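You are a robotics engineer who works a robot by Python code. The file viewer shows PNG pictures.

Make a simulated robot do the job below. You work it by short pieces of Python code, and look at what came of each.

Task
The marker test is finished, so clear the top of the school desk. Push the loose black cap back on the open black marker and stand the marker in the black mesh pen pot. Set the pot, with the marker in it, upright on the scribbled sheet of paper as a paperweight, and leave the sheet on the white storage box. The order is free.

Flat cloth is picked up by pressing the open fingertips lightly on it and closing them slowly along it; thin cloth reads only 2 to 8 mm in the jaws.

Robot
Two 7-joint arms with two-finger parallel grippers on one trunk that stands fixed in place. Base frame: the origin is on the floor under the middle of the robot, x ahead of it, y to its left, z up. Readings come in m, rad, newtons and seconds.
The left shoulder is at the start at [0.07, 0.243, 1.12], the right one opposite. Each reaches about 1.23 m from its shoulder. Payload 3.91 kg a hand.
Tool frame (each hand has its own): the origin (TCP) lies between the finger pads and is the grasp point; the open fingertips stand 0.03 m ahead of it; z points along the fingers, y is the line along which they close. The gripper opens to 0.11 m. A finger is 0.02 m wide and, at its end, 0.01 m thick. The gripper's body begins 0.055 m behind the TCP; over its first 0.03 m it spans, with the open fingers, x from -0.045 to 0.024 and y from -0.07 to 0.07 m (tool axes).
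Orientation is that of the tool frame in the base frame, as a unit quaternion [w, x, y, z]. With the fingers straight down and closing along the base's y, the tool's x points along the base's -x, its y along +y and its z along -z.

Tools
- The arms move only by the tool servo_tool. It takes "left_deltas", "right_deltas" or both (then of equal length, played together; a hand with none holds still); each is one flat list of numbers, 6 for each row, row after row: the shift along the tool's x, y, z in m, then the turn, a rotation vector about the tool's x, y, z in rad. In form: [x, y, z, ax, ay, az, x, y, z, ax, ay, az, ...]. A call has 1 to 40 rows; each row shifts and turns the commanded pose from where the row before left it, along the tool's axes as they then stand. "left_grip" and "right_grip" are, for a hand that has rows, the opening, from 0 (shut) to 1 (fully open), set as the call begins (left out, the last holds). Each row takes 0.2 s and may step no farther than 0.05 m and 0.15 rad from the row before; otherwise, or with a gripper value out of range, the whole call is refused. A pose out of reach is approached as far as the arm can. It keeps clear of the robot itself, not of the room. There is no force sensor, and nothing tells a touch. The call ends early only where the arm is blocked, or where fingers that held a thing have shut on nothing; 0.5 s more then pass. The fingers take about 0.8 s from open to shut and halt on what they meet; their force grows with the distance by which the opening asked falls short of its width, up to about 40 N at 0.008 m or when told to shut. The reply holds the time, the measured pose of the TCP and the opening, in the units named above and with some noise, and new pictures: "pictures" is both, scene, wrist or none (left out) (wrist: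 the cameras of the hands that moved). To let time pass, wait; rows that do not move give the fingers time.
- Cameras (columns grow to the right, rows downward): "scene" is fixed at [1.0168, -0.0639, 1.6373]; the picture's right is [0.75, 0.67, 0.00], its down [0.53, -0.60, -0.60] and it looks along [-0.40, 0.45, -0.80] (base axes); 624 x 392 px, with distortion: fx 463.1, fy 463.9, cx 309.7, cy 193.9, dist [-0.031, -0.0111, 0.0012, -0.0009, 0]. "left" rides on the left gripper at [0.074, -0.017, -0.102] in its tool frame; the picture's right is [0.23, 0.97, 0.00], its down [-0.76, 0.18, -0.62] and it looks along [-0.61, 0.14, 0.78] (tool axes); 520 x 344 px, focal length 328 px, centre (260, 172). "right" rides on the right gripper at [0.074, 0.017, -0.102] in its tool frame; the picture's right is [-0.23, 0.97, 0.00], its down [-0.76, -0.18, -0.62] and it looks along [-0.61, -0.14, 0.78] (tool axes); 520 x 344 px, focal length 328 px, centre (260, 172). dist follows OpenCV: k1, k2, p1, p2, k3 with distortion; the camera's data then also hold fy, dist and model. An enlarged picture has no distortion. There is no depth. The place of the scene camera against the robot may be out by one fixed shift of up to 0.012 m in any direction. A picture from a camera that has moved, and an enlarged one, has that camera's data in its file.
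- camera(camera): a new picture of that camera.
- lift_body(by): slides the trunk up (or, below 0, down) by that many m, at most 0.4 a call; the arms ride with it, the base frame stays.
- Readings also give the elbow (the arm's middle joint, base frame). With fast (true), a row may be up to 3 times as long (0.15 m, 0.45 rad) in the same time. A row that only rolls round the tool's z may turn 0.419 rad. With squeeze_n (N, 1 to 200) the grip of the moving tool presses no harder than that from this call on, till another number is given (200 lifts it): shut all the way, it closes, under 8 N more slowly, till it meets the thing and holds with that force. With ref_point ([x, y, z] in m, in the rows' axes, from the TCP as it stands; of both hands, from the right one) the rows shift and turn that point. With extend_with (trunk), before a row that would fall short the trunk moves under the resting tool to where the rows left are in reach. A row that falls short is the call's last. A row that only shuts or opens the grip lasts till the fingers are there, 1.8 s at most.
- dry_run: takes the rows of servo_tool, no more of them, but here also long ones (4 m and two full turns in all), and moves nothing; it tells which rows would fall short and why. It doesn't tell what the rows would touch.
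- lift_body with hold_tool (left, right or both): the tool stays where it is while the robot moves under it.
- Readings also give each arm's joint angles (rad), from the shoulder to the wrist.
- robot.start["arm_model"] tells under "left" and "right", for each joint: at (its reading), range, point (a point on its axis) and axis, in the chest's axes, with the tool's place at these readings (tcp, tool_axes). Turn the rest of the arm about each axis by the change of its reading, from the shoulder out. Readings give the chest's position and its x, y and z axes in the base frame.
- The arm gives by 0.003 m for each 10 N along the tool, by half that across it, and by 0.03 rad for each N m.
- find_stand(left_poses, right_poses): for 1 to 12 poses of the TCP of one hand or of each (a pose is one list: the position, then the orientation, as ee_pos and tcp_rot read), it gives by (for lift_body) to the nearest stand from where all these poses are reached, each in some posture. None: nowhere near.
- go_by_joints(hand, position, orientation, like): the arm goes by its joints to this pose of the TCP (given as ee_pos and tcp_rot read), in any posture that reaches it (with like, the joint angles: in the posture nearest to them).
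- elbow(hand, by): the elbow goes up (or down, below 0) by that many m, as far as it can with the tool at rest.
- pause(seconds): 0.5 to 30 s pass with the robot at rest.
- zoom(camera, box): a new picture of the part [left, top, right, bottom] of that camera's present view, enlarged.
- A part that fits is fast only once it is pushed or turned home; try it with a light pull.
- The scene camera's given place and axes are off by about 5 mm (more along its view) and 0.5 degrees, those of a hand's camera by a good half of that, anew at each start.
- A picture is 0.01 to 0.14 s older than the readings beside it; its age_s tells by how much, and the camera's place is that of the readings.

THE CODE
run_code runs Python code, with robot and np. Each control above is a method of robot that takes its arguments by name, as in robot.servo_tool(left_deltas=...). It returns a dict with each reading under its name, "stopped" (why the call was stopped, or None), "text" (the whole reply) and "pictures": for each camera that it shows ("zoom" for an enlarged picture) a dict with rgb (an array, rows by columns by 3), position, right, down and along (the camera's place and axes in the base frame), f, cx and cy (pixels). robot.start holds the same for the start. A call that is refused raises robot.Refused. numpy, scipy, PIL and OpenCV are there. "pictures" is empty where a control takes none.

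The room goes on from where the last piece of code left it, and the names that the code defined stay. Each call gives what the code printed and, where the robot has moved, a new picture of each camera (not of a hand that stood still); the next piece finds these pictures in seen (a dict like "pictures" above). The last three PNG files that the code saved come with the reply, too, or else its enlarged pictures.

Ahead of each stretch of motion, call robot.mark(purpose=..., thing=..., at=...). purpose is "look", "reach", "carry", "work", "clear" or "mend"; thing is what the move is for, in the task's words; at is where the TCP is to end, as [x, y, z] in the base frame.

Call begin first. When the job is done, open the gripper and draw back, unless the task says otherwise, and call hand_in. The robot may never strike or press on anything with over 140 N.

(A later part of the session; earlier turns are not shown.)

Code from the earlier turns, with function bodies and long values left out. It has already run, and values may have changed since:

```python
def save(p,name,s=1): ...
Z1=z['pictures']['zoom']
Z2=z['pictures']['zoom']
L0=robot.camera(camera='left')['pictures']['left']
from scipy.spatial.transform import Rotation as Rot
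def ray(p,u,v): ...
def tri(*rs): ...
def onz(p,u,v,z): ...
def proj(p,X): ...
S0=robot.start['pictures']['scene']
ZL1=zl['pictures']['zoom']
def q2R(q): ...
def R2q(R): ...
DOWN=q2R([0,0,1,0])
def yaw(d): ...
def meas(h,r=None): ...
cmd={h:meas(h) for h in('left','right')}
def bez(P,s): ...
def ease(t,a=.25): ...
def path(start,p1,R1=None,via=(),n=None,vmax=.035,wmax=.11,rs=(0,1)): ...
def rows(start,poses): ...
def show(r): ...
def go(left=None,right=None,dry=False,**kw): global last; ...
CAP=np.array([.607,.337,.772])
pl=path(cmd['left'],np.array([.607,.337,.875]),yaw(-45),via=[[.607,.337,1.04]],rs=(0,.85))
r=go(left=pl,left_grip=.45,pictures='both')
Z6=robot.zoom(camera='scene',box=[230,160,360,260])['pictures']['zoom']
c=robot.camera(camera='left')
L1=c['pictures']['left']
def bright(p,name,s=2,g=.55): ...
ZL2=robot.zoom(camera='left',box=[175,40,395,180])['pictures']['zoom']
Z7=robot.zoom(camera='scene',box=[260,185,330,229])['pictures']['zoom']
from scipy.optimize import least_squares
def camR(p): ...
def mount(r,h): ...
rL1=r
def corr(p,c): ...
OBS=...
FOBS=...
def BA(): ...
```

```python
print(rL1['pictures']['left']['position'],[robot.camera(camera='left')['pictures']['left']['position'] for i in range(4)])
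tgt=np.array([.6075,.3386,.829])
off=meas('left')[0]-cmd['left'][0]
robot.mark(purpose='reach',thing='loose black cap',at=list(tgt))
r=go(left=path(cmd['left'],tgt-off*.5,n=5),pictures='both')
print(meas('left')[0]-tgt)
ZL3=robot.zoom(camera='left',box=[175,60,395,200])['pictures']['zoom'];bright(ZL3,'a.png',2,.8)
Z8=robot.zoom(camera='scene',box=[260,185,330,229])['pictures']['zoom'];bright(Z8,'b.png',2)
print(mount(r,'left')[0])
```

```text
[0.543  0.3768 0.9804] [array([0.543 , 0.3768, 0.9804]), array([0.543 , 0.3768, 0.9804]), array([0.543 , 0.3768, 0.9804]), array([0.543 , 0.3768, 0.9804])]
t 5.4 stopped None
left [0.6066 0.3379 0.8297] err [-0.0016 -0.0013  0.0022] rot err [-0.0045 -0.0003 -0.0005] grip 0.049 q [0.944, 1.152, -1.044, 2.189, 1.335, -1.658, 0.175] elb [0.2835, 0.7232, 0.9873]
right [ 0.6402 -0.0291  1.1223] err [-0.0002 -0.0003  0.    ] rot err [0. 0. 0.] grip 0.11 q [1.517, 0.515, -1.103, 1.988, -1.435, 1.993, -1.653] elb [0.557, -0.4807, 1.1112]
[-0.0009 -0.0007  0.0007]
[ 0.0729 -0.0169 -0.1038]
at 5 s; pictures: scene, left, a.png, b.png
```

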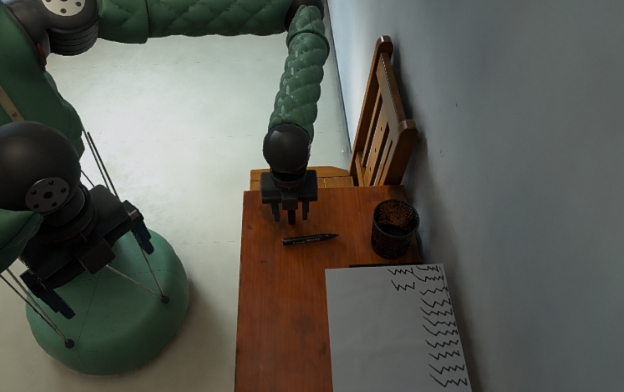

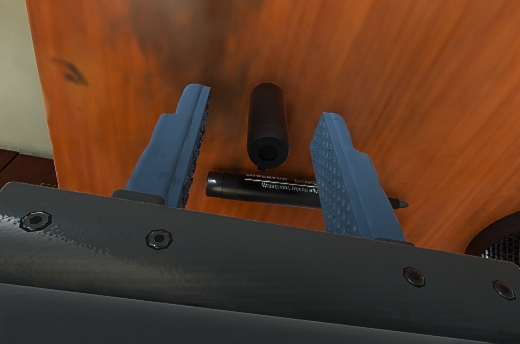

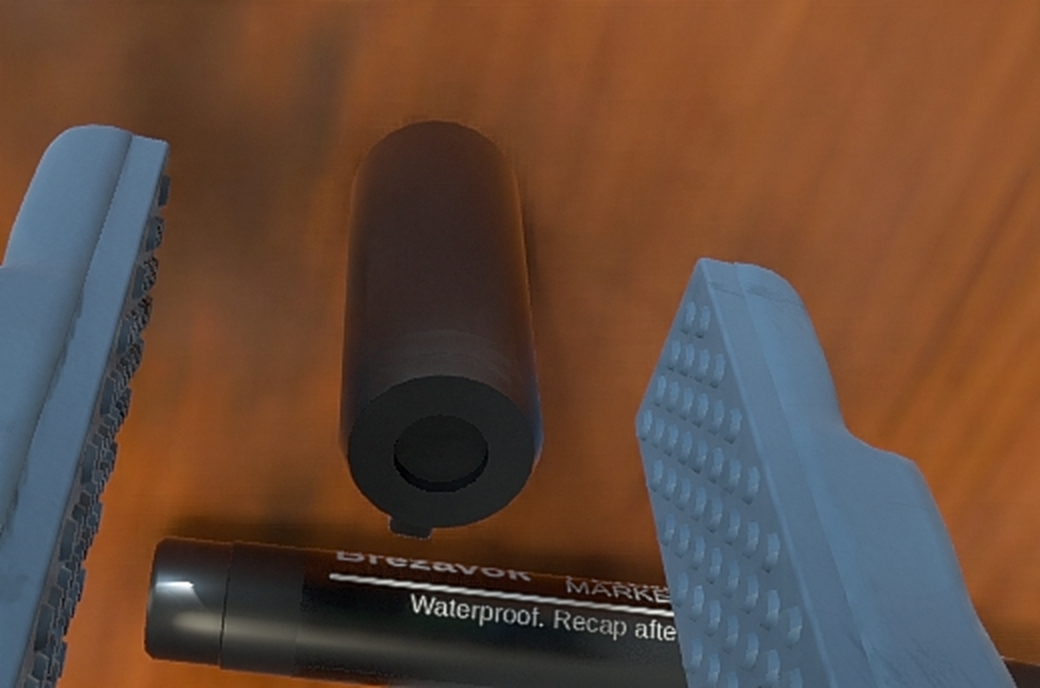

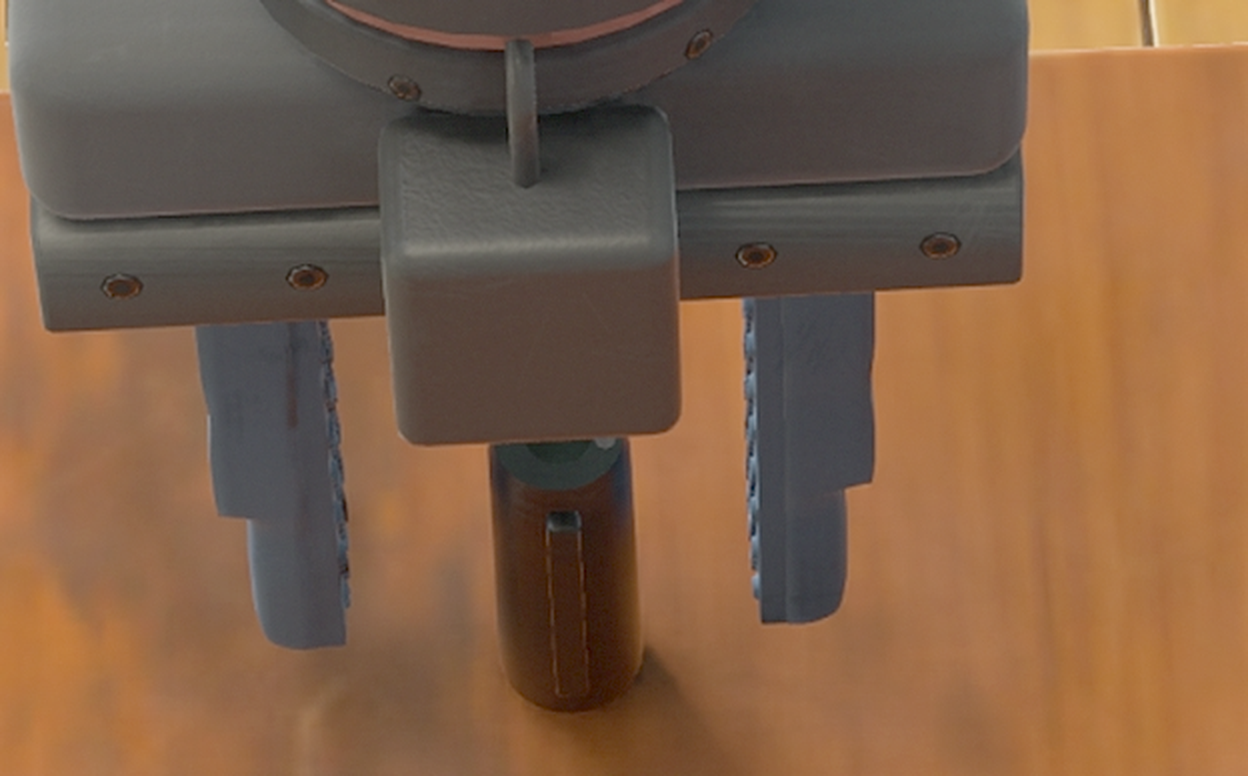

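```python
rL2=r
OBS+=[('left',ZL3,(220.5,226),'captop',1.5),('left',ZL3,(74.5,298),'tail',2),('left',rL2['pictures']['left'],(409,205),'tip',1)]
FOBS+=[('scene',Z8,(173,322),rL2,'left',-1,-1,2),('scene',Z8,(381,311.5),rL2,'left',-1,1,2),
('left',ZL3,(84,71),rL2,'left',1,-1,1.5),('left',ZL3,(350.5,129),rL2,'left',1,1,1.5),('left',ZL3,(318,208),rL2,'left',-1,1,2)]
C,PT=BA()
p,R=meas('left');print('cap top in tool',R.inv().apply(PT['captop']-p))
robot.mark(purpose='reach',thing='loose black cap',at=list(tgt))
P=(cmd['left'][0]+cmd['left'][1].apply([0,.0012,0]),cmd['left'][1])
r=go(left=[P]*5,left_grip=0,pictures='both')
rL3=r
ZL4=robot.zoom(camera='left',box=[175,60,395,200])['pictures']['zoom'];bright(ZL4,'a.png',2,.8)
Z9=robot.zoom(camera='scene',box=[260,185,330,229])['pictures']['zoom'];bright(Z9,'b.png',2)
```

```text
[-1.6  0.2  0.2 -0.1  0.1  0.5 -0.3  0.2  0.3 -0.7 -1.1  0.3 -0.5 -0.1
 -0.1  0.4  0.1 -0.1  0.5 -0.7 -0.6 -0.1  0.6  0.2 -0.1 -0.1  0.1 -0.
  1.7 -0.2  1.2 -0.2  0.3 -0.6 -3.2  0.7 -2.8  0.7 -1.3  1.  -0.7 -0.
 -0.3  0.5  0.3 -0.4  0.6 -0.2  3.2 -0.4  1.9 -1.2  2.1 -0.7 -0.2 -0.3
  0.2  0.7  0.4  0.3 -1.   0.4 -0.   0.7 -0.6  0.2  0.  -0.   0.  -0.
  0.  -0.   0.7  0.1  0.1]
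{'scene': array([-0.0012, -0.0014,  0.0012,  0.0048,  0.003 ,  0.0024]), 'left': array([-0.002 ,  0.0008, -0.0001,  0.003 , -0.0026,  0.0006]), 'right': array([ 0., -0.,  0., -0.,  0., -0.])} [0.0094 0.0011 0.0301]
captop [0.6075 0.339  0.8276] [0.0003 0.0002 0.001 ]
dot [0.7055 0.4573 0.7803] [0.0008 0.0008 0.0014]
knot [0.5461 0.2666 0.7802] [0.0009 0.001  0.0021]
pot [0.8017 0.4385 0.8739] [0.0016 0.0019 0.0028]
tail [0.6313 0.2834 0.788 ] [0.0006 0.0006 0.0013]
tip [0.7101 0.3783 0.7881] [0.0007 0.0005 0.0012]
cap top in tool [0.0001 0.0015 0.0021]
t 6.5 stopped None
left [0.6083 0.3406 0.8302] err [-0.0008  0.0006  0.0028] rot err [-0.0063  0.0004  0.0014] grip 0.0166 q [0.944, 1.152, -1.042, 2.185, 1.337, -1.658, 0.171] elb [0.2835, 0.7232, 0.9873]
right [ 0.6403 -0.0291  1.1223] err [-0.0001 -0.0003  0.    ] rot err [0. 0. 0.] grip 0.11 q [1.517, 0.515, -1.103, 1.988, -1.435, 1.993, -1.653] elb [0.557, -0.4807, 1.1112]
at 7 s; pictures: scene, left, a.png, b.png
```

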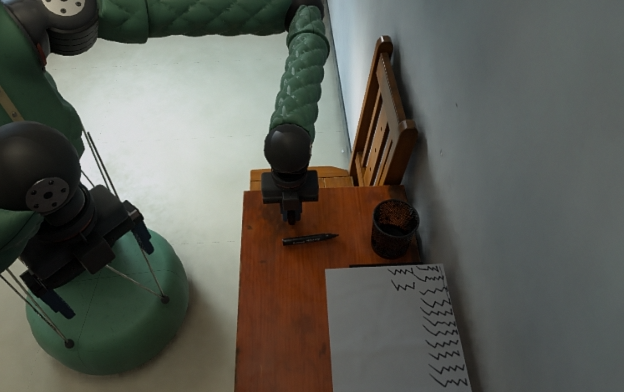

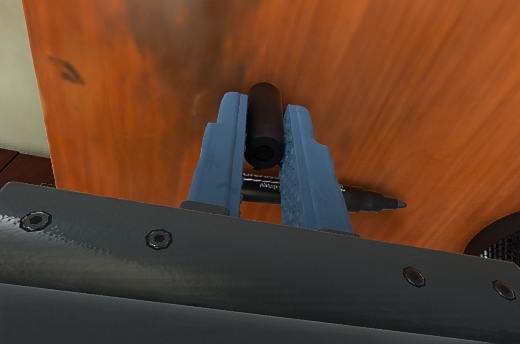

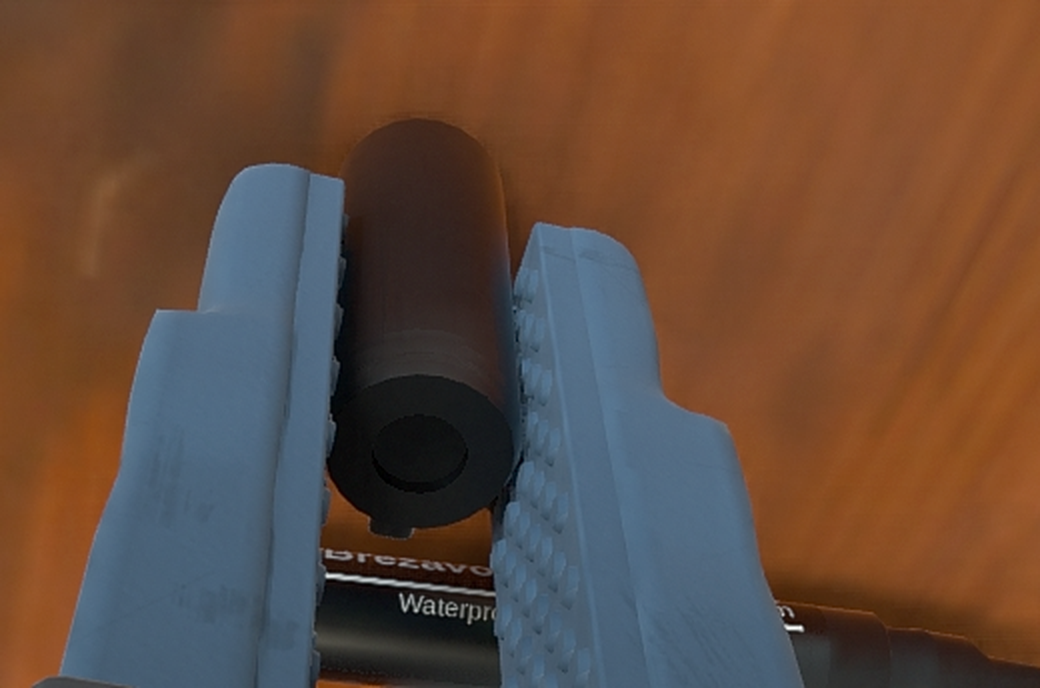

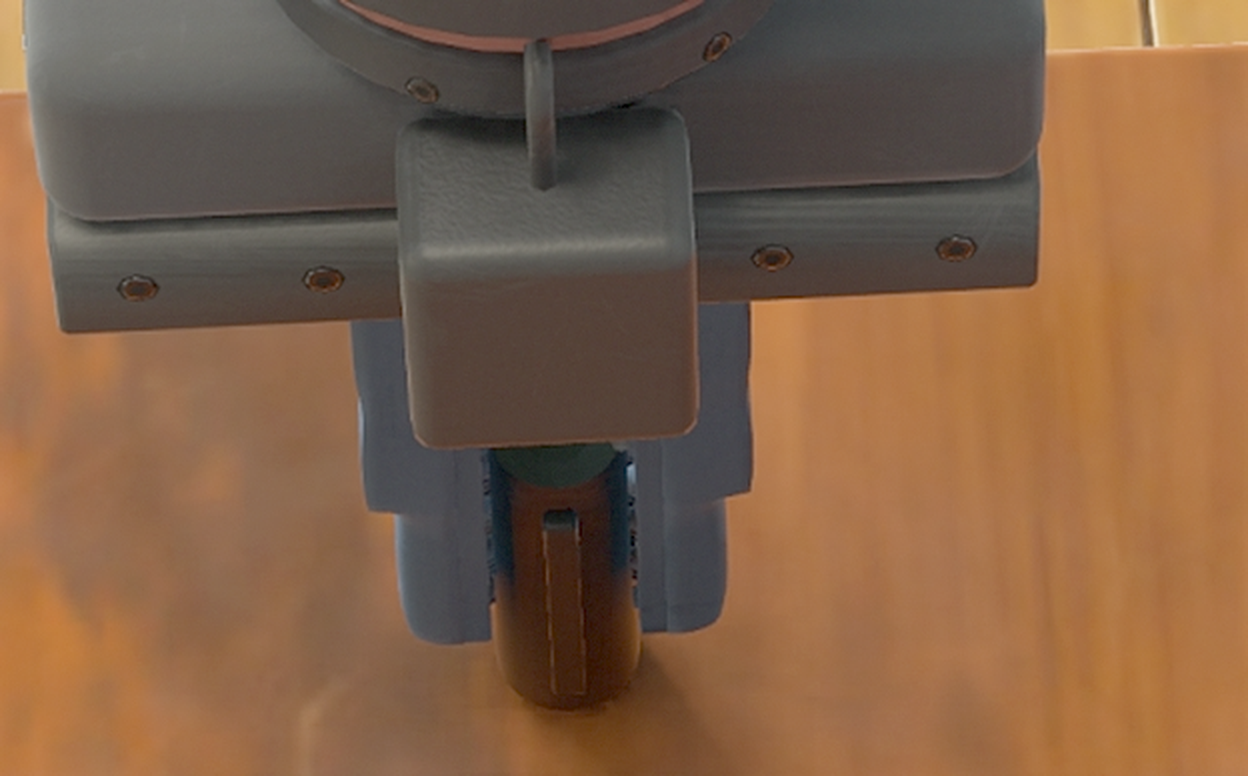

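```python
def meet(phi,e):
    Rz=Rot.from_euler('z',phi,degrees=True)
    a=Rz.apply([np.cos(np.radians(e)),0,np.sin(np.radians(e))])
    Rr=Rz*Rot.from_euler('y',-e,degrees=True)*DOWN
    Rl=Rz*Rot.from_euler('y',90-e,degrees=True)*yaw(-90)
    return a,Rr,Rl
md=PT['tip']-PT['tail'];ML=np.linalg.norm(md);md/=ML;myaw=np.degrees(np.arctan2(md[1],md[0]));print(ML,myaw)
G=PT['tail']+md*.045;G[2]=.812
J=np.array([.52,.33,.93])
for phi in (70,80,90):
    a,Rr,Rl=meet(phi,45);print(phi,a,Rr.apply([-1,0,0]),Rl.apply([0,0,-1]))
    pr=[(G+[0,0,.06],yaw(myaw)),(G,yaw(myaw)),(G+[0,0,.06],yaw(myaw)),(J-Rr.apply([-.048,0,.024]),Rr)]
    pl=[(cmd['left'][0]+[0,0,.06],cmd['left'][1]),(J+a*.16,Rl),(J+a*.04,Rl)]
    go(right=pr,dry=True);go(left=pl,dry=True)
    v=S0['position']-J;v/=np.linalg.norm(v);print('view in right',Rr.inv().apply(v),'left',Rl.inv().apply(v))
print(proj(S0,J))
```

```text
0.12328954445782965 50.30000018905426
70 [0.2418 0.6645 0.7071] [0.2418 0.6645 0.7071] [0.2418 0.6645 0.7071]
right hand would fall short: row 1, 2, 3, 4 (row 1: the arm would meet the other arm; short by 0.104 m and 0.209 rad; another posture of the arm reaches the last pose; with extend_with the robot looks for a place from which the rows are in reach)
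every row is in reach
view in right [-0.3775 -0.6333 -0.6756] left [-0.6333 -0.6756 -0.3775]
80 [0.1228 0.6964 0.7071] [0.1228 0.6964 0.7071] [0.1228 0.6964 0.7071]
right hand would fall short: row 1, 2, 3, 4 (row 1: the arm would meet the other arm; short by 0.104 m and 0.209 rad; another posture of the arm reaches the last pose; with extend_with the robot looks for a place from which the rows are in reach)
every row is in reach
view in right [-0.302  -0.5871 -0.7511] left [-0.5871 -0.7511 -0.302 ]
90 [0.     0.7071 0.7071] [0.     0.7071 0.7071] [0.     0.7071 0.7071]
right hand would fall short: row 1, 2, 3, 4 (row 1: the arm would meet the other arm; short by 0.104 m and 0.209 rad; another posture of the arm reaches the last pose; with extend_with the robot looks for a place from which the rows are in reach)
every row is in reach
view in right [-0.2333 -0.523  -0.8198] left [-0.523  -0.8198 -0.2333]
[256.0693 156.8827]
at 7 s; pictures: scene
```

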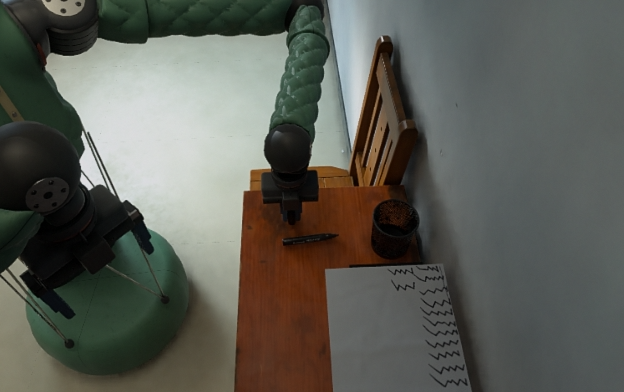

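```python
J=np.array([.50,.33,.93])
a,Rr,Rl=meet(80,45)
WL=J+a*.16
pl=path(cmd['left'],WL,Rl,via=[cmd['left'][0]+[0,0,.12]],n=13,rs=(.15,1))
pr=path(cmd['right'],G+[0,0,.055],yaw(myaw),via=[G+[0,-.03,.2]],n=19,rs=(0,.85))
pl=pl+[pl[-1]]*6
print(np.abs(np.array(rows(cmd['left'],pl)).reshape(-1,6)).max(0),np.linalg.norm(np.array(rows(cmd['left'],pl)).reshape(-1,6)[:,3:],axis=1).max(),np.linalg.norm(np.array(rows(cmd['right'],pr)).reshape(-1,6)[:,:3],axis=1).max())
RM=(J-Rr.apply([-.048,0,.024]),Rr)
er=[(G,yaw(myaw)),(G+[-.02,-.02,.05],yaw(myaw)),RM,RM]
el=[pl[-1]]*3+[(J+a*.042,Rl)]
go(left=pl+el,right=pr+er,dry=True)
```

```text
[0.0184 0.0028 0.0237 0.0917 0.0289 0.0698] 0.1188710306559445 0.0393535974350219
every row is in reach
at 7 s; pictures: scene
```

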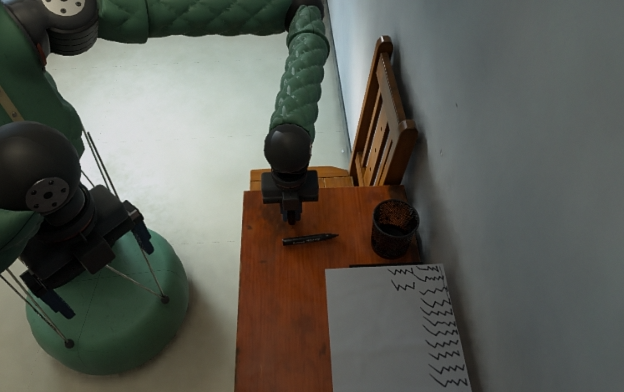

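```python
robot.mark(purpose='reach',thing='open black marker (cap lifted ready in the left hand)',at=list(G))
r=go(left=pl,right=pr,right_grip=.42,pictures='both');rR1=r
R1=r['pictures']['right']
print(proj(R1,PT['tail']),proj(R1,PT['tip']))
ZR2=robot.zoom(camera='right',box=[120,0,420,220])['pictures']['zoom'];bright(ZR2,'a.png',2,.8)
Z10=robot.zoom(camera='scene',box=[265,205,355,262])['pictures']['zoom'];bright(Z10,'b.png',2)
```

```text
t 11.4 stopped None
left [0.5166 0.4399 1.0449] err [-0.003  -0.0015  0.0018] rot err [-0.0014  0.0031 -0.0066] grip 0.0166 q [0.918, 1.62, -0.796, 2.133, 2.398, -1.393, 0.311] elb [0.0845, 0.7862, 1.1405]
right [0.6585 0.3179 0.8705] err [-0.0016 -0.0001  0.0035] rot err [ 0.0028  0.0035 -0.0043] grip 0.0462 q [1.491, -0.033, -1.58, 1.524, -1.655, 1.552, -2.456] elb [0.6082, -0.1899, 1.0763]
[238.1201  -3.8537] [284.2796 178.9917]
at 11 s; pictures: scene, right, left, a.png, b.png
```

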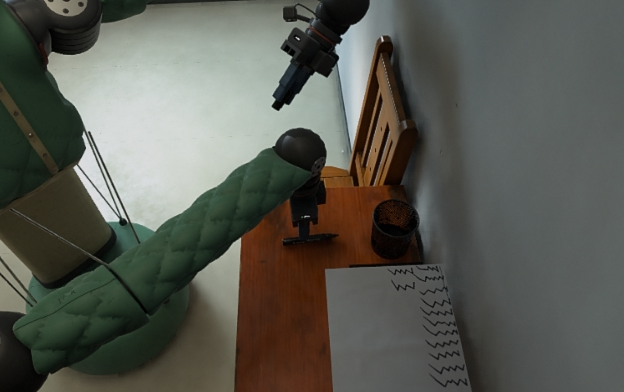

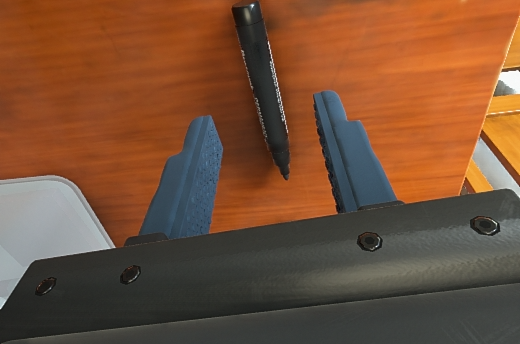

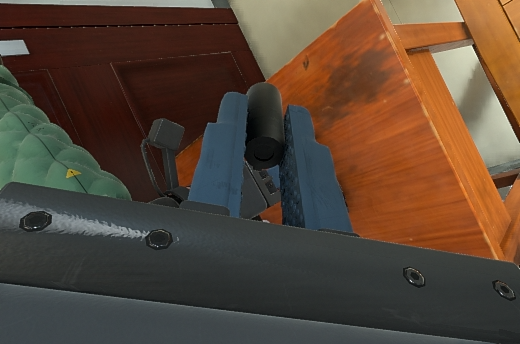

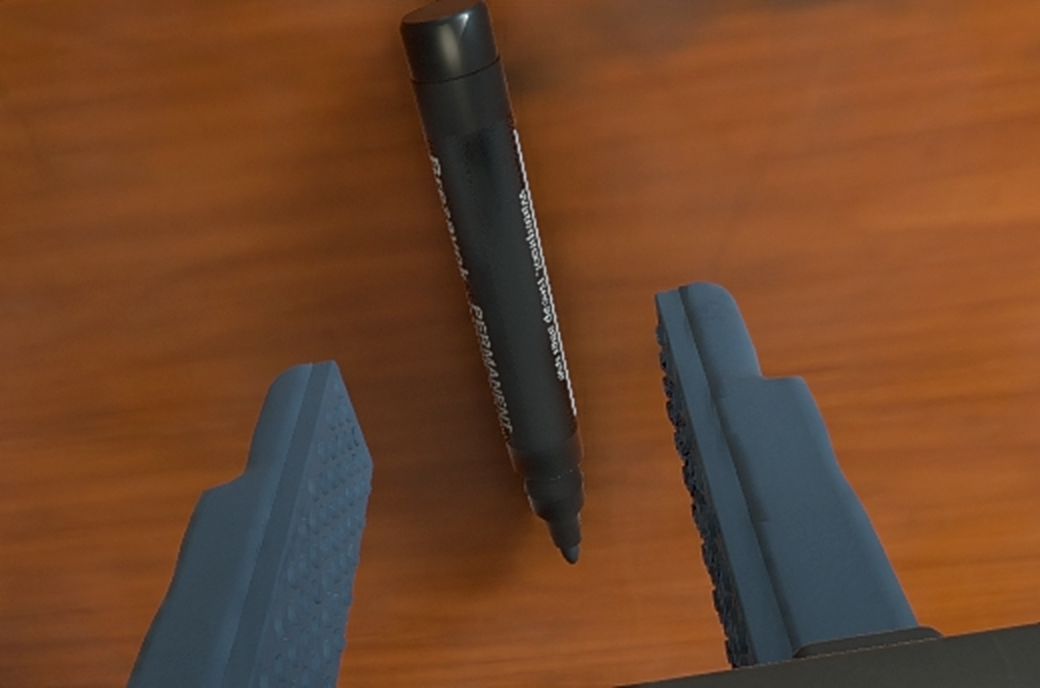

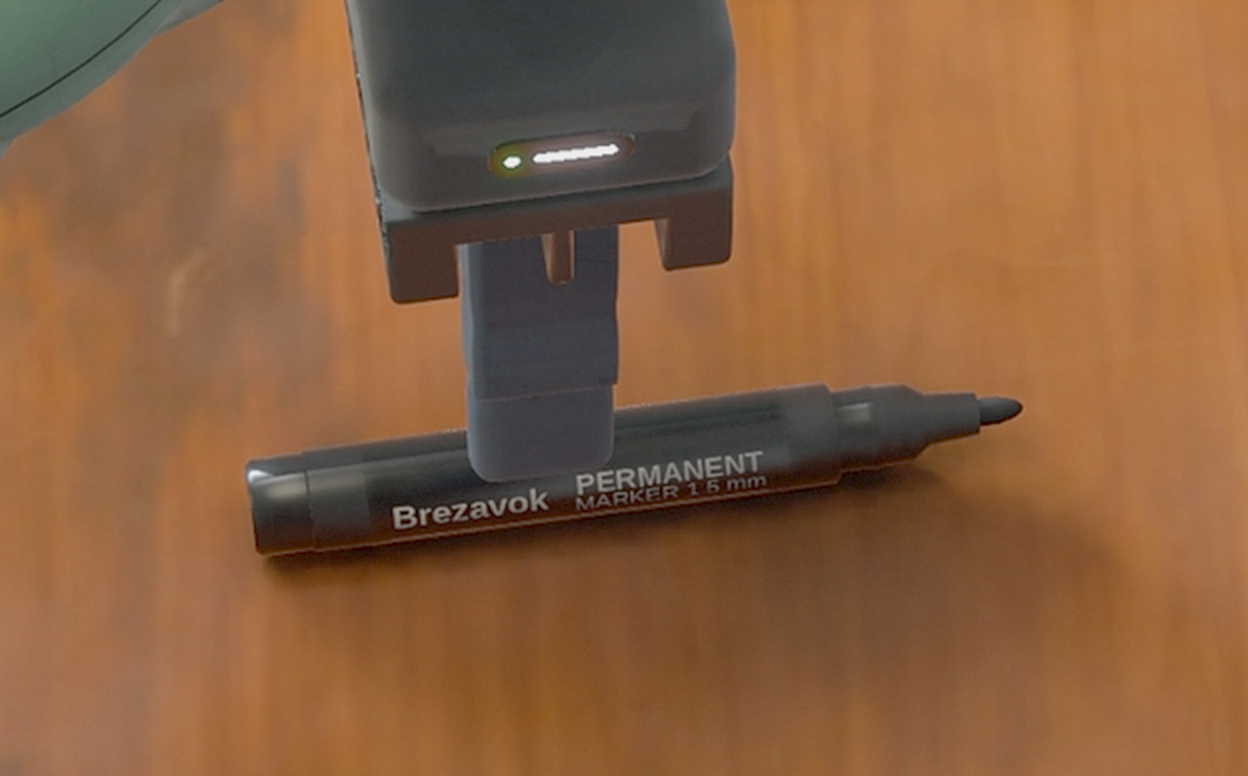

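```python
OBS+=[('right',ZR2,(221.5,7),'tail',2),('right',ZR2,(286.5,280.5),'tip',1.2),('scene',Z10,(511.5,204),'tip',1)]
FOBS+=[('right',ZR2,(166.5,180.5),rR1,'right',1,-1,1.5),('right',ZR2,(186.5,231),rR1,'right',-1,-1,2),('right',ZR2,(327.5,147),rR1,'right',1,1,1.5)]
C,PT=BA()
p,R=meas('right');print('in tool',R.inv().apply(PT['tail']-p),R.inv().apply(PT['tip']-p))
print(mount(r,'right')[0],mount(r,'left')[0])
```

```text
[-1.7  0.2  0.3 -0.1  0.3  0.6  0.2  0.2  0.2 -0.8 -0.6  0.2 -0.2 -1.1
 -0.2  0.4  0.2 -0.1  0.4 -0.8 -0.5 -0.1  0.5  0.2 -0.1 -0.2  0.1 -0.
  1.7 -0.3  1.9 -0.   0.4 -0.6 -1.  -1.5 -0.2 -0.5 -0.3 -0.1 -3.3  0.6
 -2.9  0.8 -1.5  1.1 -0.9  0.1 -0.2  0.7  0.1 -0.2  0.5  0.1  3.1 -0.6
  1.8 -1.2  1.9 -0.6  0.6  0.8 -0.2  0.5  0.2  0.3 -0.3 -0.2  0.3  0.7
  0.5  0.2 -1.1  0.3  0.   0.8 -0.3 -0.  -0.8  0.3 -1.8  0.7 -0.5 -0.5
  0.7  0.1  0.5]
{'scene': array([-0.0014, -0.0011,  0.0022,  0.005 ,  0.0032,  0.0012]), 'left': array([-0.0021,  0.0006,  0.0001,  0.0031, -0.0012, -0.0001]), 'right': array([-0.0015,  0.0005, -0.0053,  0.0029, -0.0021, -0.0019])} [0.0094 0.0011 0.0305]
captop [0.6075 0.3391 0.8272] [0.0003 0.0002 0.001 ]
dot [0.7053 0.4575 0.78  ] [0.0007 0.0008 0.0014]
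knot [0.5462 0.2667 0.7798] [0.0009 0.001  0.002 ]
pot [0.8014 0.4388 0.8735] [0.0015 0.0018 0.0028]
tail [0.6312 0.2842 0.7883] [0.0005 0.0005 0.0012]
tip [0.7101 0.3786 0.7878] [0.0005 0.0004 0.0011]
in tool [ 0.0434 -0.0011  0.0822] [-0.0797 -0.001   0.0827]
[ 0.0741  0.0168 -0.1025] [ 0.0708 -0.0177 -0.1033]
at 11 s; pictures: none, as the robot has not moved
```

```python
robot.mark(purpose='reach',thing='open black marker',at=list(G))
p1=cmd['right'][0]+cmd['right'][1].apply([0,-.001,.0575])
r=go(right=path(cmd['right'],p1,n=5),pictures='both');rR2=r
ZR3=robot.zoom(camera='right',box=[120,10,420,230])['pictures']['zoom'];bright(ZR3,'a.png',2,.8)
Z11=robot.zoom(camera='scene',box=[265,205,355,262])['pictures']['zoom'];bright(Z11,'b.png',2)
p,R=meas('right');print('in tool',R.inv().apply(PT['tail']-p),R.inv().apply(PT['tip']-p))
print(ZR3['position']-ZR2['position'])
```

```text
t 12.8 stopped None
left [0.5166 0.44   1.0449] err [-0.003  -0.0014  0.0018] rot err [-0.0014  0.0031 -0.0066] grip 0.0166 q [0.918, 1.62, -0.796, 2.133, 2.398, -1.393, 0.311] elb [0.0845, 0.7862, 1.1405]
right [0.659  0.3172 0.8129] err [-0.0018 -0.0002  0.0034] rot err [0.0028 0.0035 0.002 ] grip 0.0462 q [1.44, -0.035, -1.632, 1.503, -1.702, 1.499, -2.475] elb [0.6078, -0.1872, 1.046]
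in tool [0.0432 0.0003 0.0246] [-0.0799 -0.0004  0.0251]
[ 0.0024 -0.0014 -0.0586]
at 13 s; pictures: scene, right, a.png, b.png
```

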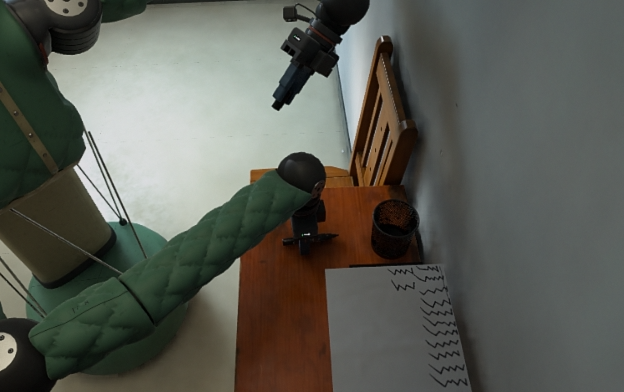

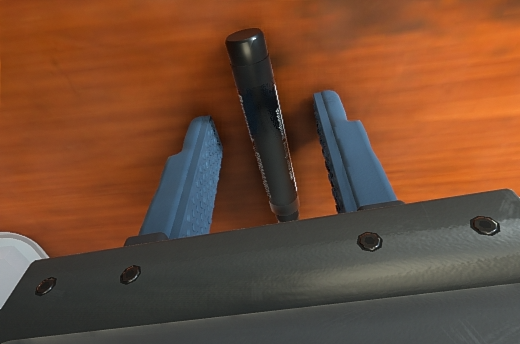

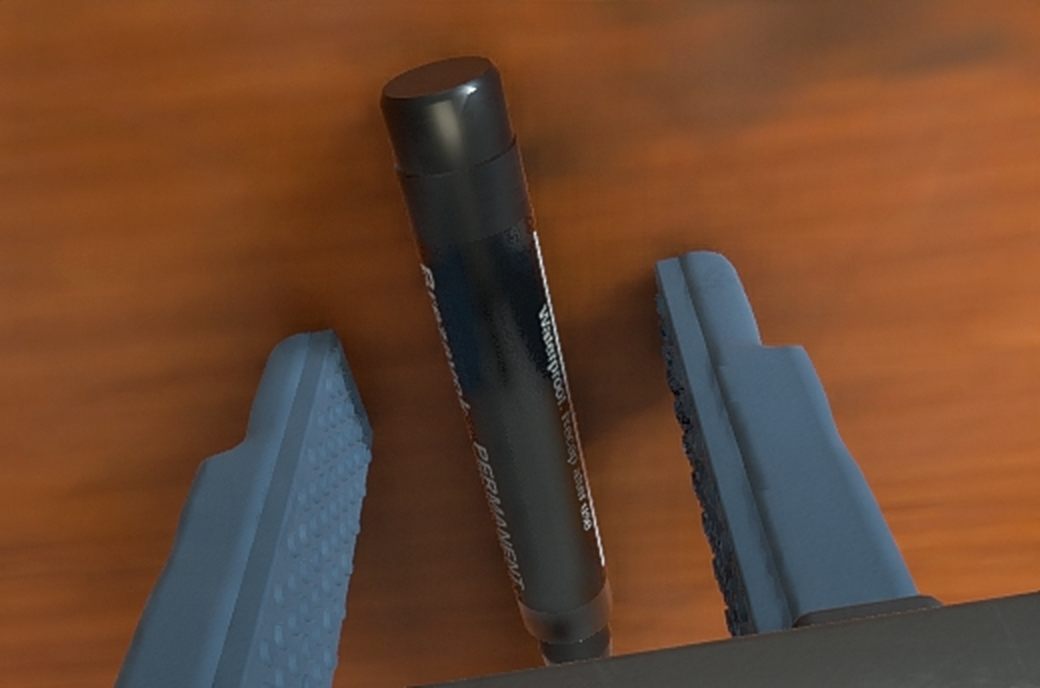

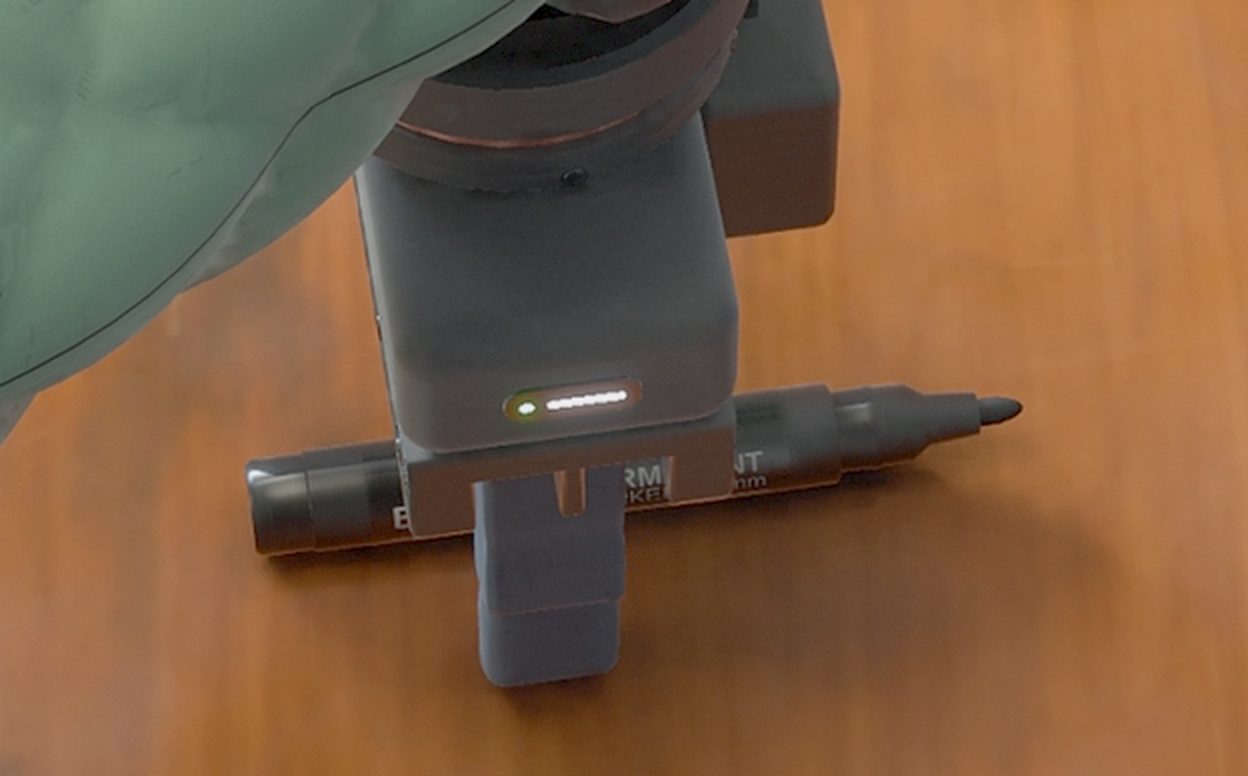

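```python
def tool_pic(r,h):
    # corrected camera in tool frame
    c=corr(r['pictures'][h],C[h]);p,R=meas(h,r);Ri=R.inv()
    return {k:(Ri.apply(c[k]-p) if k=='position' else Ri.apply(c[k])) for k in('position','right','down','along')}
TR=tool_pic(rR1,'right')
def intool(pic,T): q=dict(pic);q.update(T);return q
o,d=ray(intool(ZR3,TR),218.5,38.5)
for x in (.042,.0432,.044): print(o+d*(x-o[0])/d[0])
p,R=meas('right')
for zt in(.028,.0305,.033):print(2*proj(corr(Z11,C['scene']),p+R.apply([0,-.031,zt])), 2*proj(corr(Z10,C['scene']),meas('right',rR1)[0]+meas('right',rR1)[1].apply([0,-.031,zt])))
P=(cmd['right'][0]+[0,0,-.0006],cmd['right'][1])
r=go(right=[P]*5,right_grip=0,pictures='both');rR3=r
ZR4=robot.zoom(camera='right',box=[120,10,420,230])['pictures']['zoom'];bright(ZR4,'a.png',2,.8)
Z12=robot.zoom(camera='scene',box=[265,205,355,262])['pictures']['zoom'];bright(Z12,'b.png',2)
```

```text
[0.042  0.0005 0.0284]
[0.0432 0.0011 0.0238]
[0.044  0.0014 0.0207]
[551.3633 652.4345] [548.0329 450.7481]
[551.4613 660.4984] [548.143  459.6383]
[551.5588 668.5294] [548.2527 468.4903]
t 14.4 stopped None
left [0.5166 0.44   1.0449] err [-0.003  -0.0014  0.0018] rot err [-0.0014  0.0031 -0.0066] grip 0.0166 q [0.918, 1.62, -0.796, 2.133, 2.398, -1.393, 0.311] elb [0.0845, 0.7862, 1.1405]
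right [0.6588 0.3172 0.8125] err [-0.002  -0.0002  0.0036] rot err [0.0054 0.0026 0.0028] grip 0.0144 q [1.438, -0.035, -1.632, 1.506, -1.705, 1.496, -2.473] elb [0.603, -0.1896, 1.0448]
at 14 s; pictures: scene, right, a.png, b.png
```

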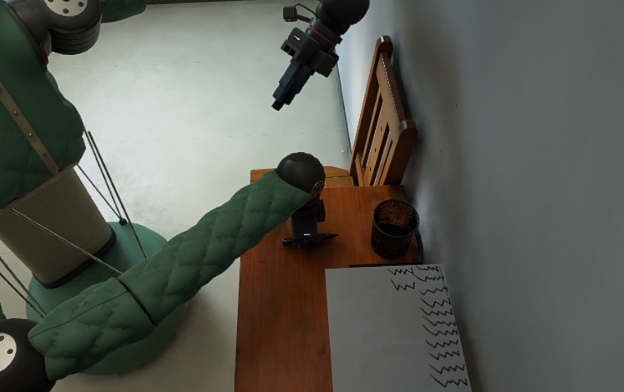

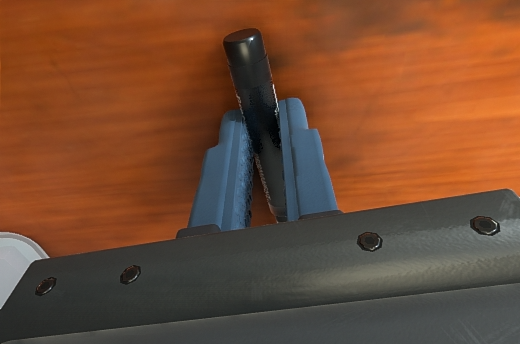

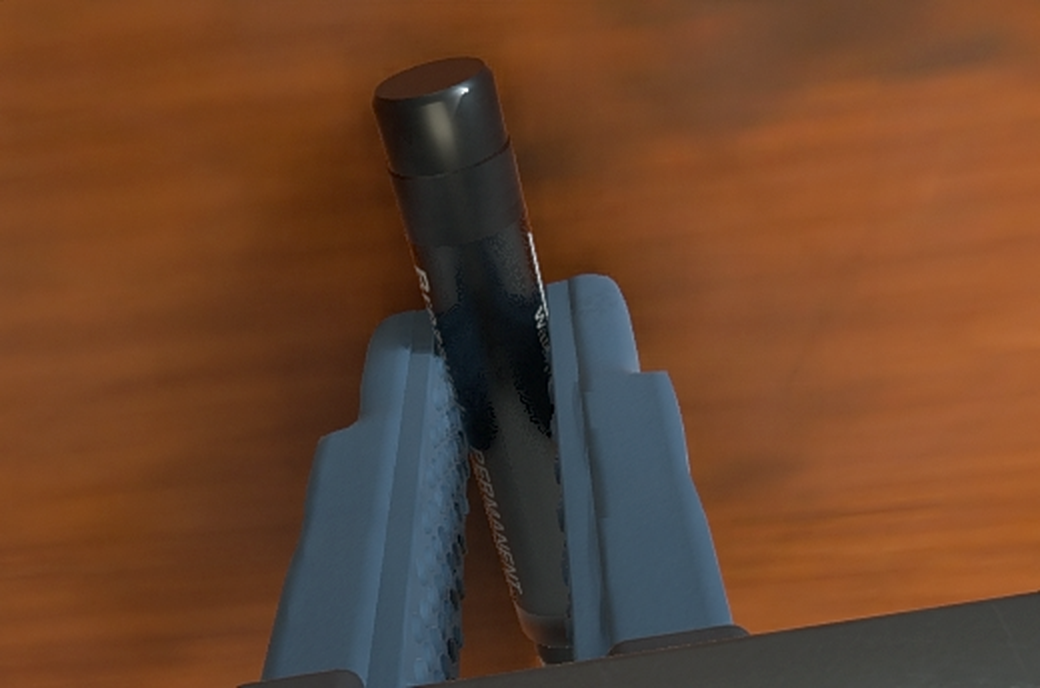

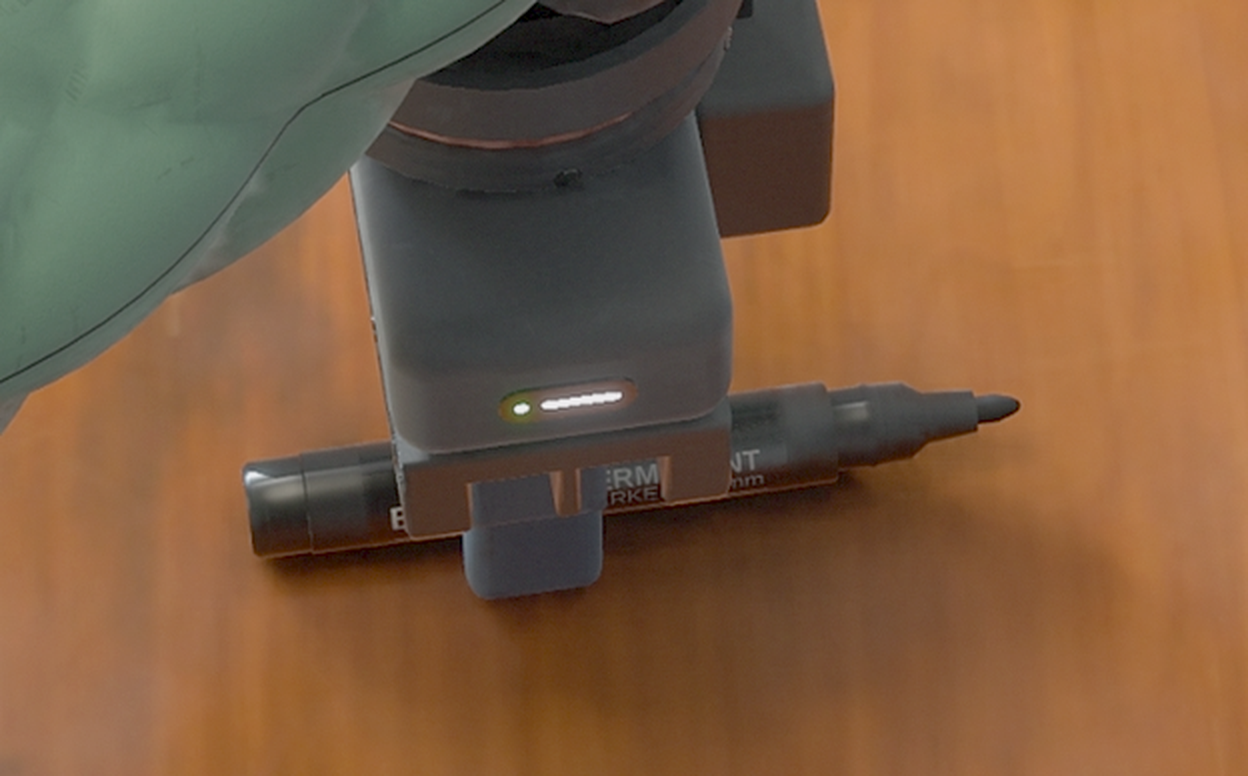

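```python
SH=np.array([-.0505,0,.0243]);TIP=np.array([-.080,0,.0245]);MO=np.array([0,0,.050])
offr=meas('right')[0]-cmd['right'][0];offl=meas('left')[0]-cmd['left'][0]
pr=path(cmd['right'],J-Rr.apply(SH)-offr,Rr,via=[cmd['right'][0]+[0,0,.06],J-Rr.apply(SH)-a*.03+[.03,0,0]],n=13,rs=(.12,.95))
pl=[cmd['left']]*8+path(cmd['left'],J+a*(.0295+.015+.050)-offl,n=8)
pr=pr+[pr[-1]]*3
body=np.array([[x,y,z] for x in(-.045,0,.024) for y in(-.07,0,.07) for z in(-.055,-.085)])
for (p,R),(q,Q) in zip(pr,pl):
    m=q+Q.apply(MO);print(round(np.linalg.norm(p+R.apply(TIP)-m),3),round(np.linalg.norm(p+R.apply(body)-m,axis=1).min(),3),(p+R.apply([.043,0,.024]))[2].round(3),end=' | ')
d=go(left=pl,right=pr,dry=True)
if 'every row' in d['text']:
    robot.mark(purpose='carry',thing='open black marker, in line with its cap',at=list(pr[-1][0]))
    r=go(left=pl,right=pr,pictures='both');rM1=r
    u,v=proj(corr(S0,C['scene']),J+a*.02);print(u,v)
    BOX=[u-56,v-35,u+56,v+35];BOX=[int(x) for x in BOX]
    ZL5=robot.zoom(camera='left',box=[160,0,380,146])['pictures']['zoom'];bright(ZL5,'a.png',2,.7)
    Z13=robot.zoom(camera='scene',box=BOX)['pictures']['zoom'];bright(Z13,'b.png',2)
```

```text
0.298 0.15 0.788 | 0.291 0.143 0.796 | 0.276 0.133 0.807 | 0.249 0.118 0.818 | 0.219 0.096 0.826 | 0.189 0.086 0.834 | 0.159 0.092 0.84 | 0.133 0.106 0.845 | 0.109 0.121 0.85 | 0.085 0.13 0.854 | 0.066 0.125 0.857 | 0.051 0.116 0.86 | 0.039 0.108 0.86 | 0.028 0.101 0.86 | 0.02 0.096 0.86 | 0.017 0.095 0.86 | every row is in reach
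t 17.9 stopped None
left [0.5143 0.3972 0.9976] err [-0.0003 -0.      0.0025] rot err [-0.0013  0.005  -0.0073] grip 0.0166 q [0.867, 1.58, -0.831, 2.196, 2.325, -1.286, 0.339] elb [0.1038, 0.7875, 1.1263]
right [0.4903 0.278  0.9111] err [-0.0025 -0.0001  0.0032] rot err [-0.0033  0.0027  0.0024] grip 0.0144 q [1.351, 0.248, -1.532, 2.171, -2.182, 1.005, -2.527] elb [0.5927, -0.3398, 1.003]
253.3478691020809 146.91171886417368
at 18 s; pictures: scene, right, left, a.png, b.png
```

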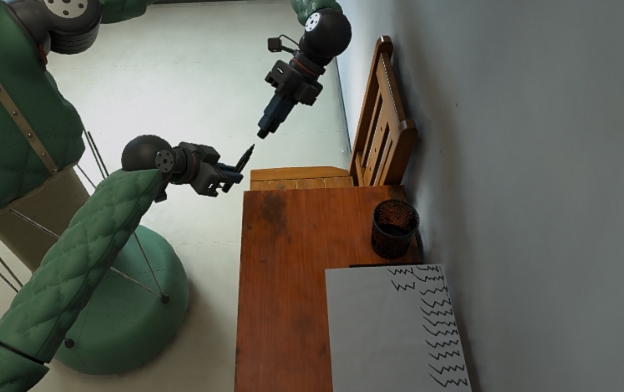

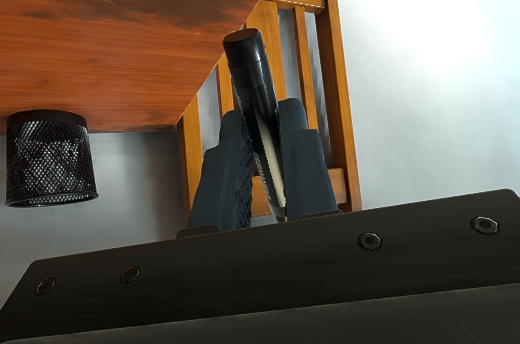

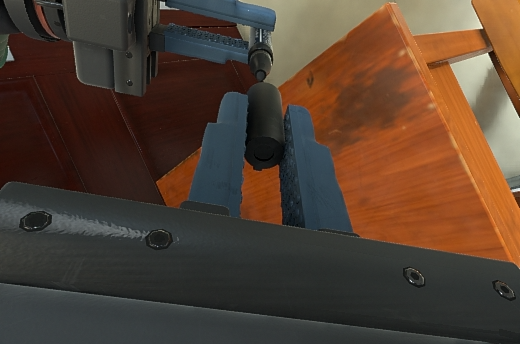

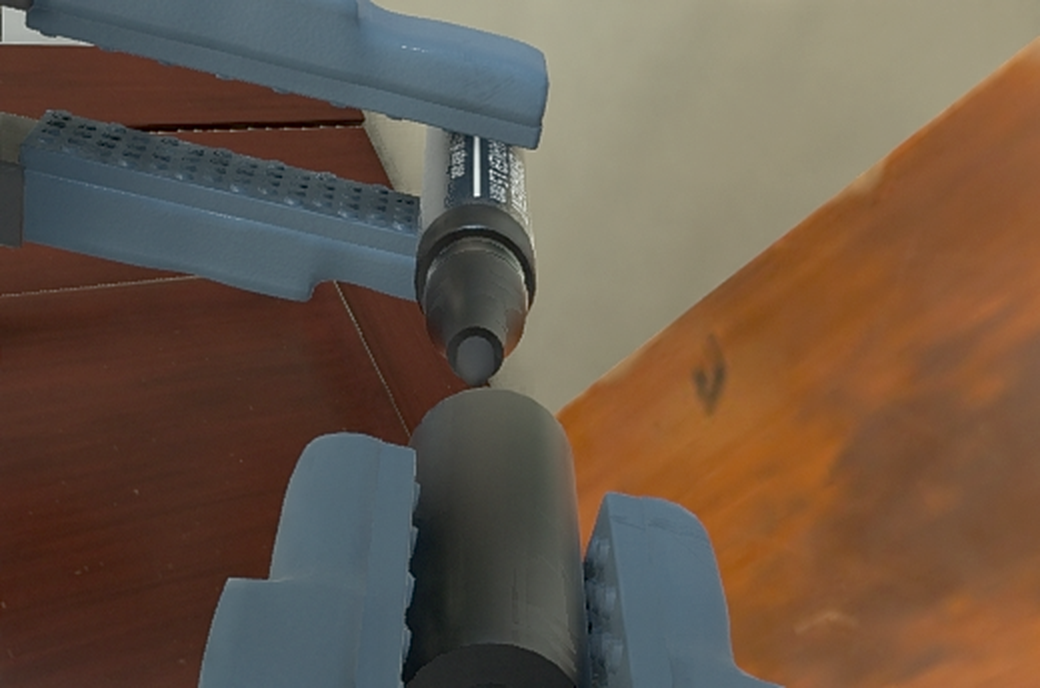

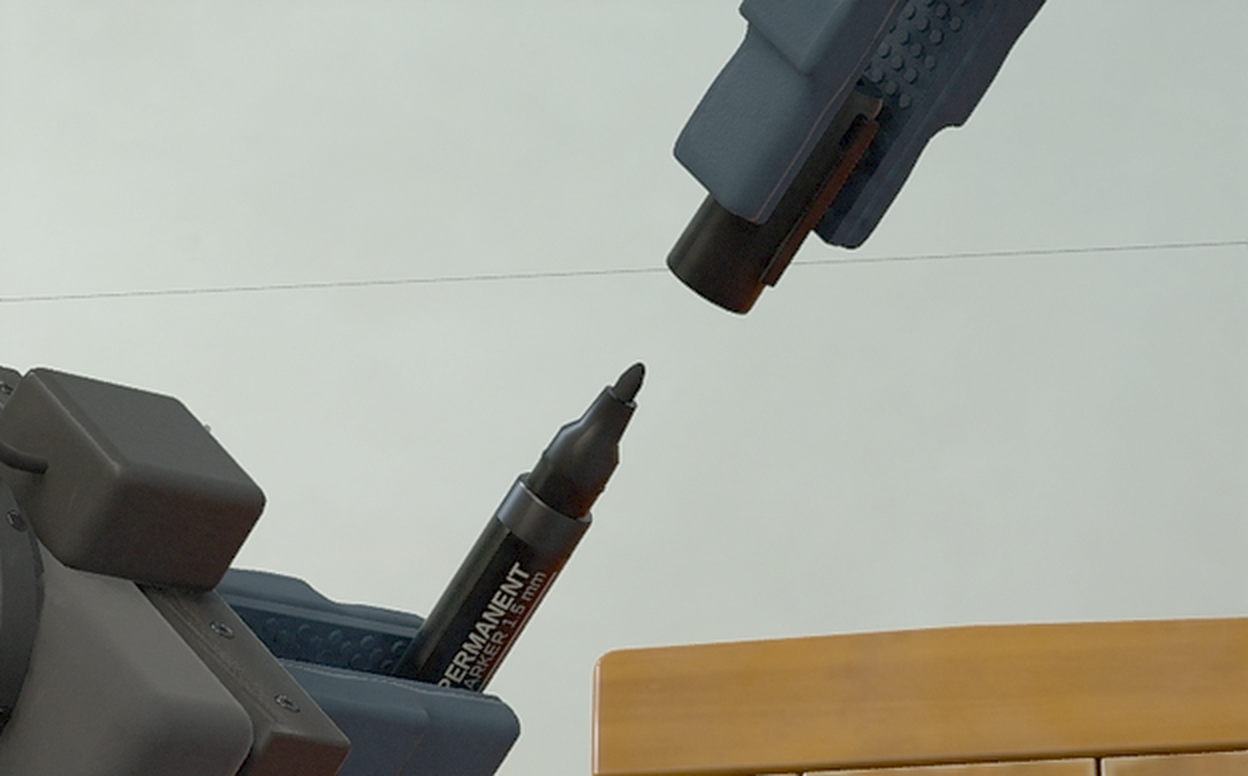

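```python
ZL6=robot.zoom(camera='left',box=[217,40,307,100])['pictures']['zoom'];bright(ZL6,'a.png',2,.7)
Z14=robot.zoom(camera='scene',box=[222,124,286,164])['pictures']['zoom'];bright(Z14,'b.png',2)
p,R=meas('left');Ri=R.inv()
TL=tool_pic(rL2,'left');TL1=tool_pic(rL1,'left');TL={k:(TL[k]+TL1[k])/2 for k in TL}
def scene_in(pic,h='left',r=None):
    p,R=meas(h,r);Ri=R.inv();c=corr(pic,C['scene'])
    return intool(pic,{k:(Ri.apply(c[k]-p) if k=='position' else Ri.apply(c[k])) for k in('position','right','down','along')})
A=intool(ZL5,TL);B=scene_in(Z13)
print('collar',tri(ray(A,237.5,176.5),ray(B,311.5,198)))
print('shoulder',tri(ray(A,238,141.5),ray(B,278.5,248.5)))
print('mouth',tri(ray(A,245,231),ray(B,353.5,142.5)))
pr_,Rr_=meas('right');print('kin',Ri.apply(pr_+Rr_.apply(SH)-p),Ri.apply(pr_+Rr_.apply(TIP)-p))
```

```text
collar (array([ 0.0022, -0.0018,  0.0762]), [0.0002, 0.0002])
shoulder (array([ 0.0023, -0.0017,  0.0995]), [0.0001, 0.0001])
mouth (array([ 0.0011, -0.0001,  0.0499]), [0.0004, 0.0004])
kin [ 0.0022 -0.0001  0.0967] [0.0025 0.0001 0.0672]
at 18 s; pictures: a.png, b.png
```

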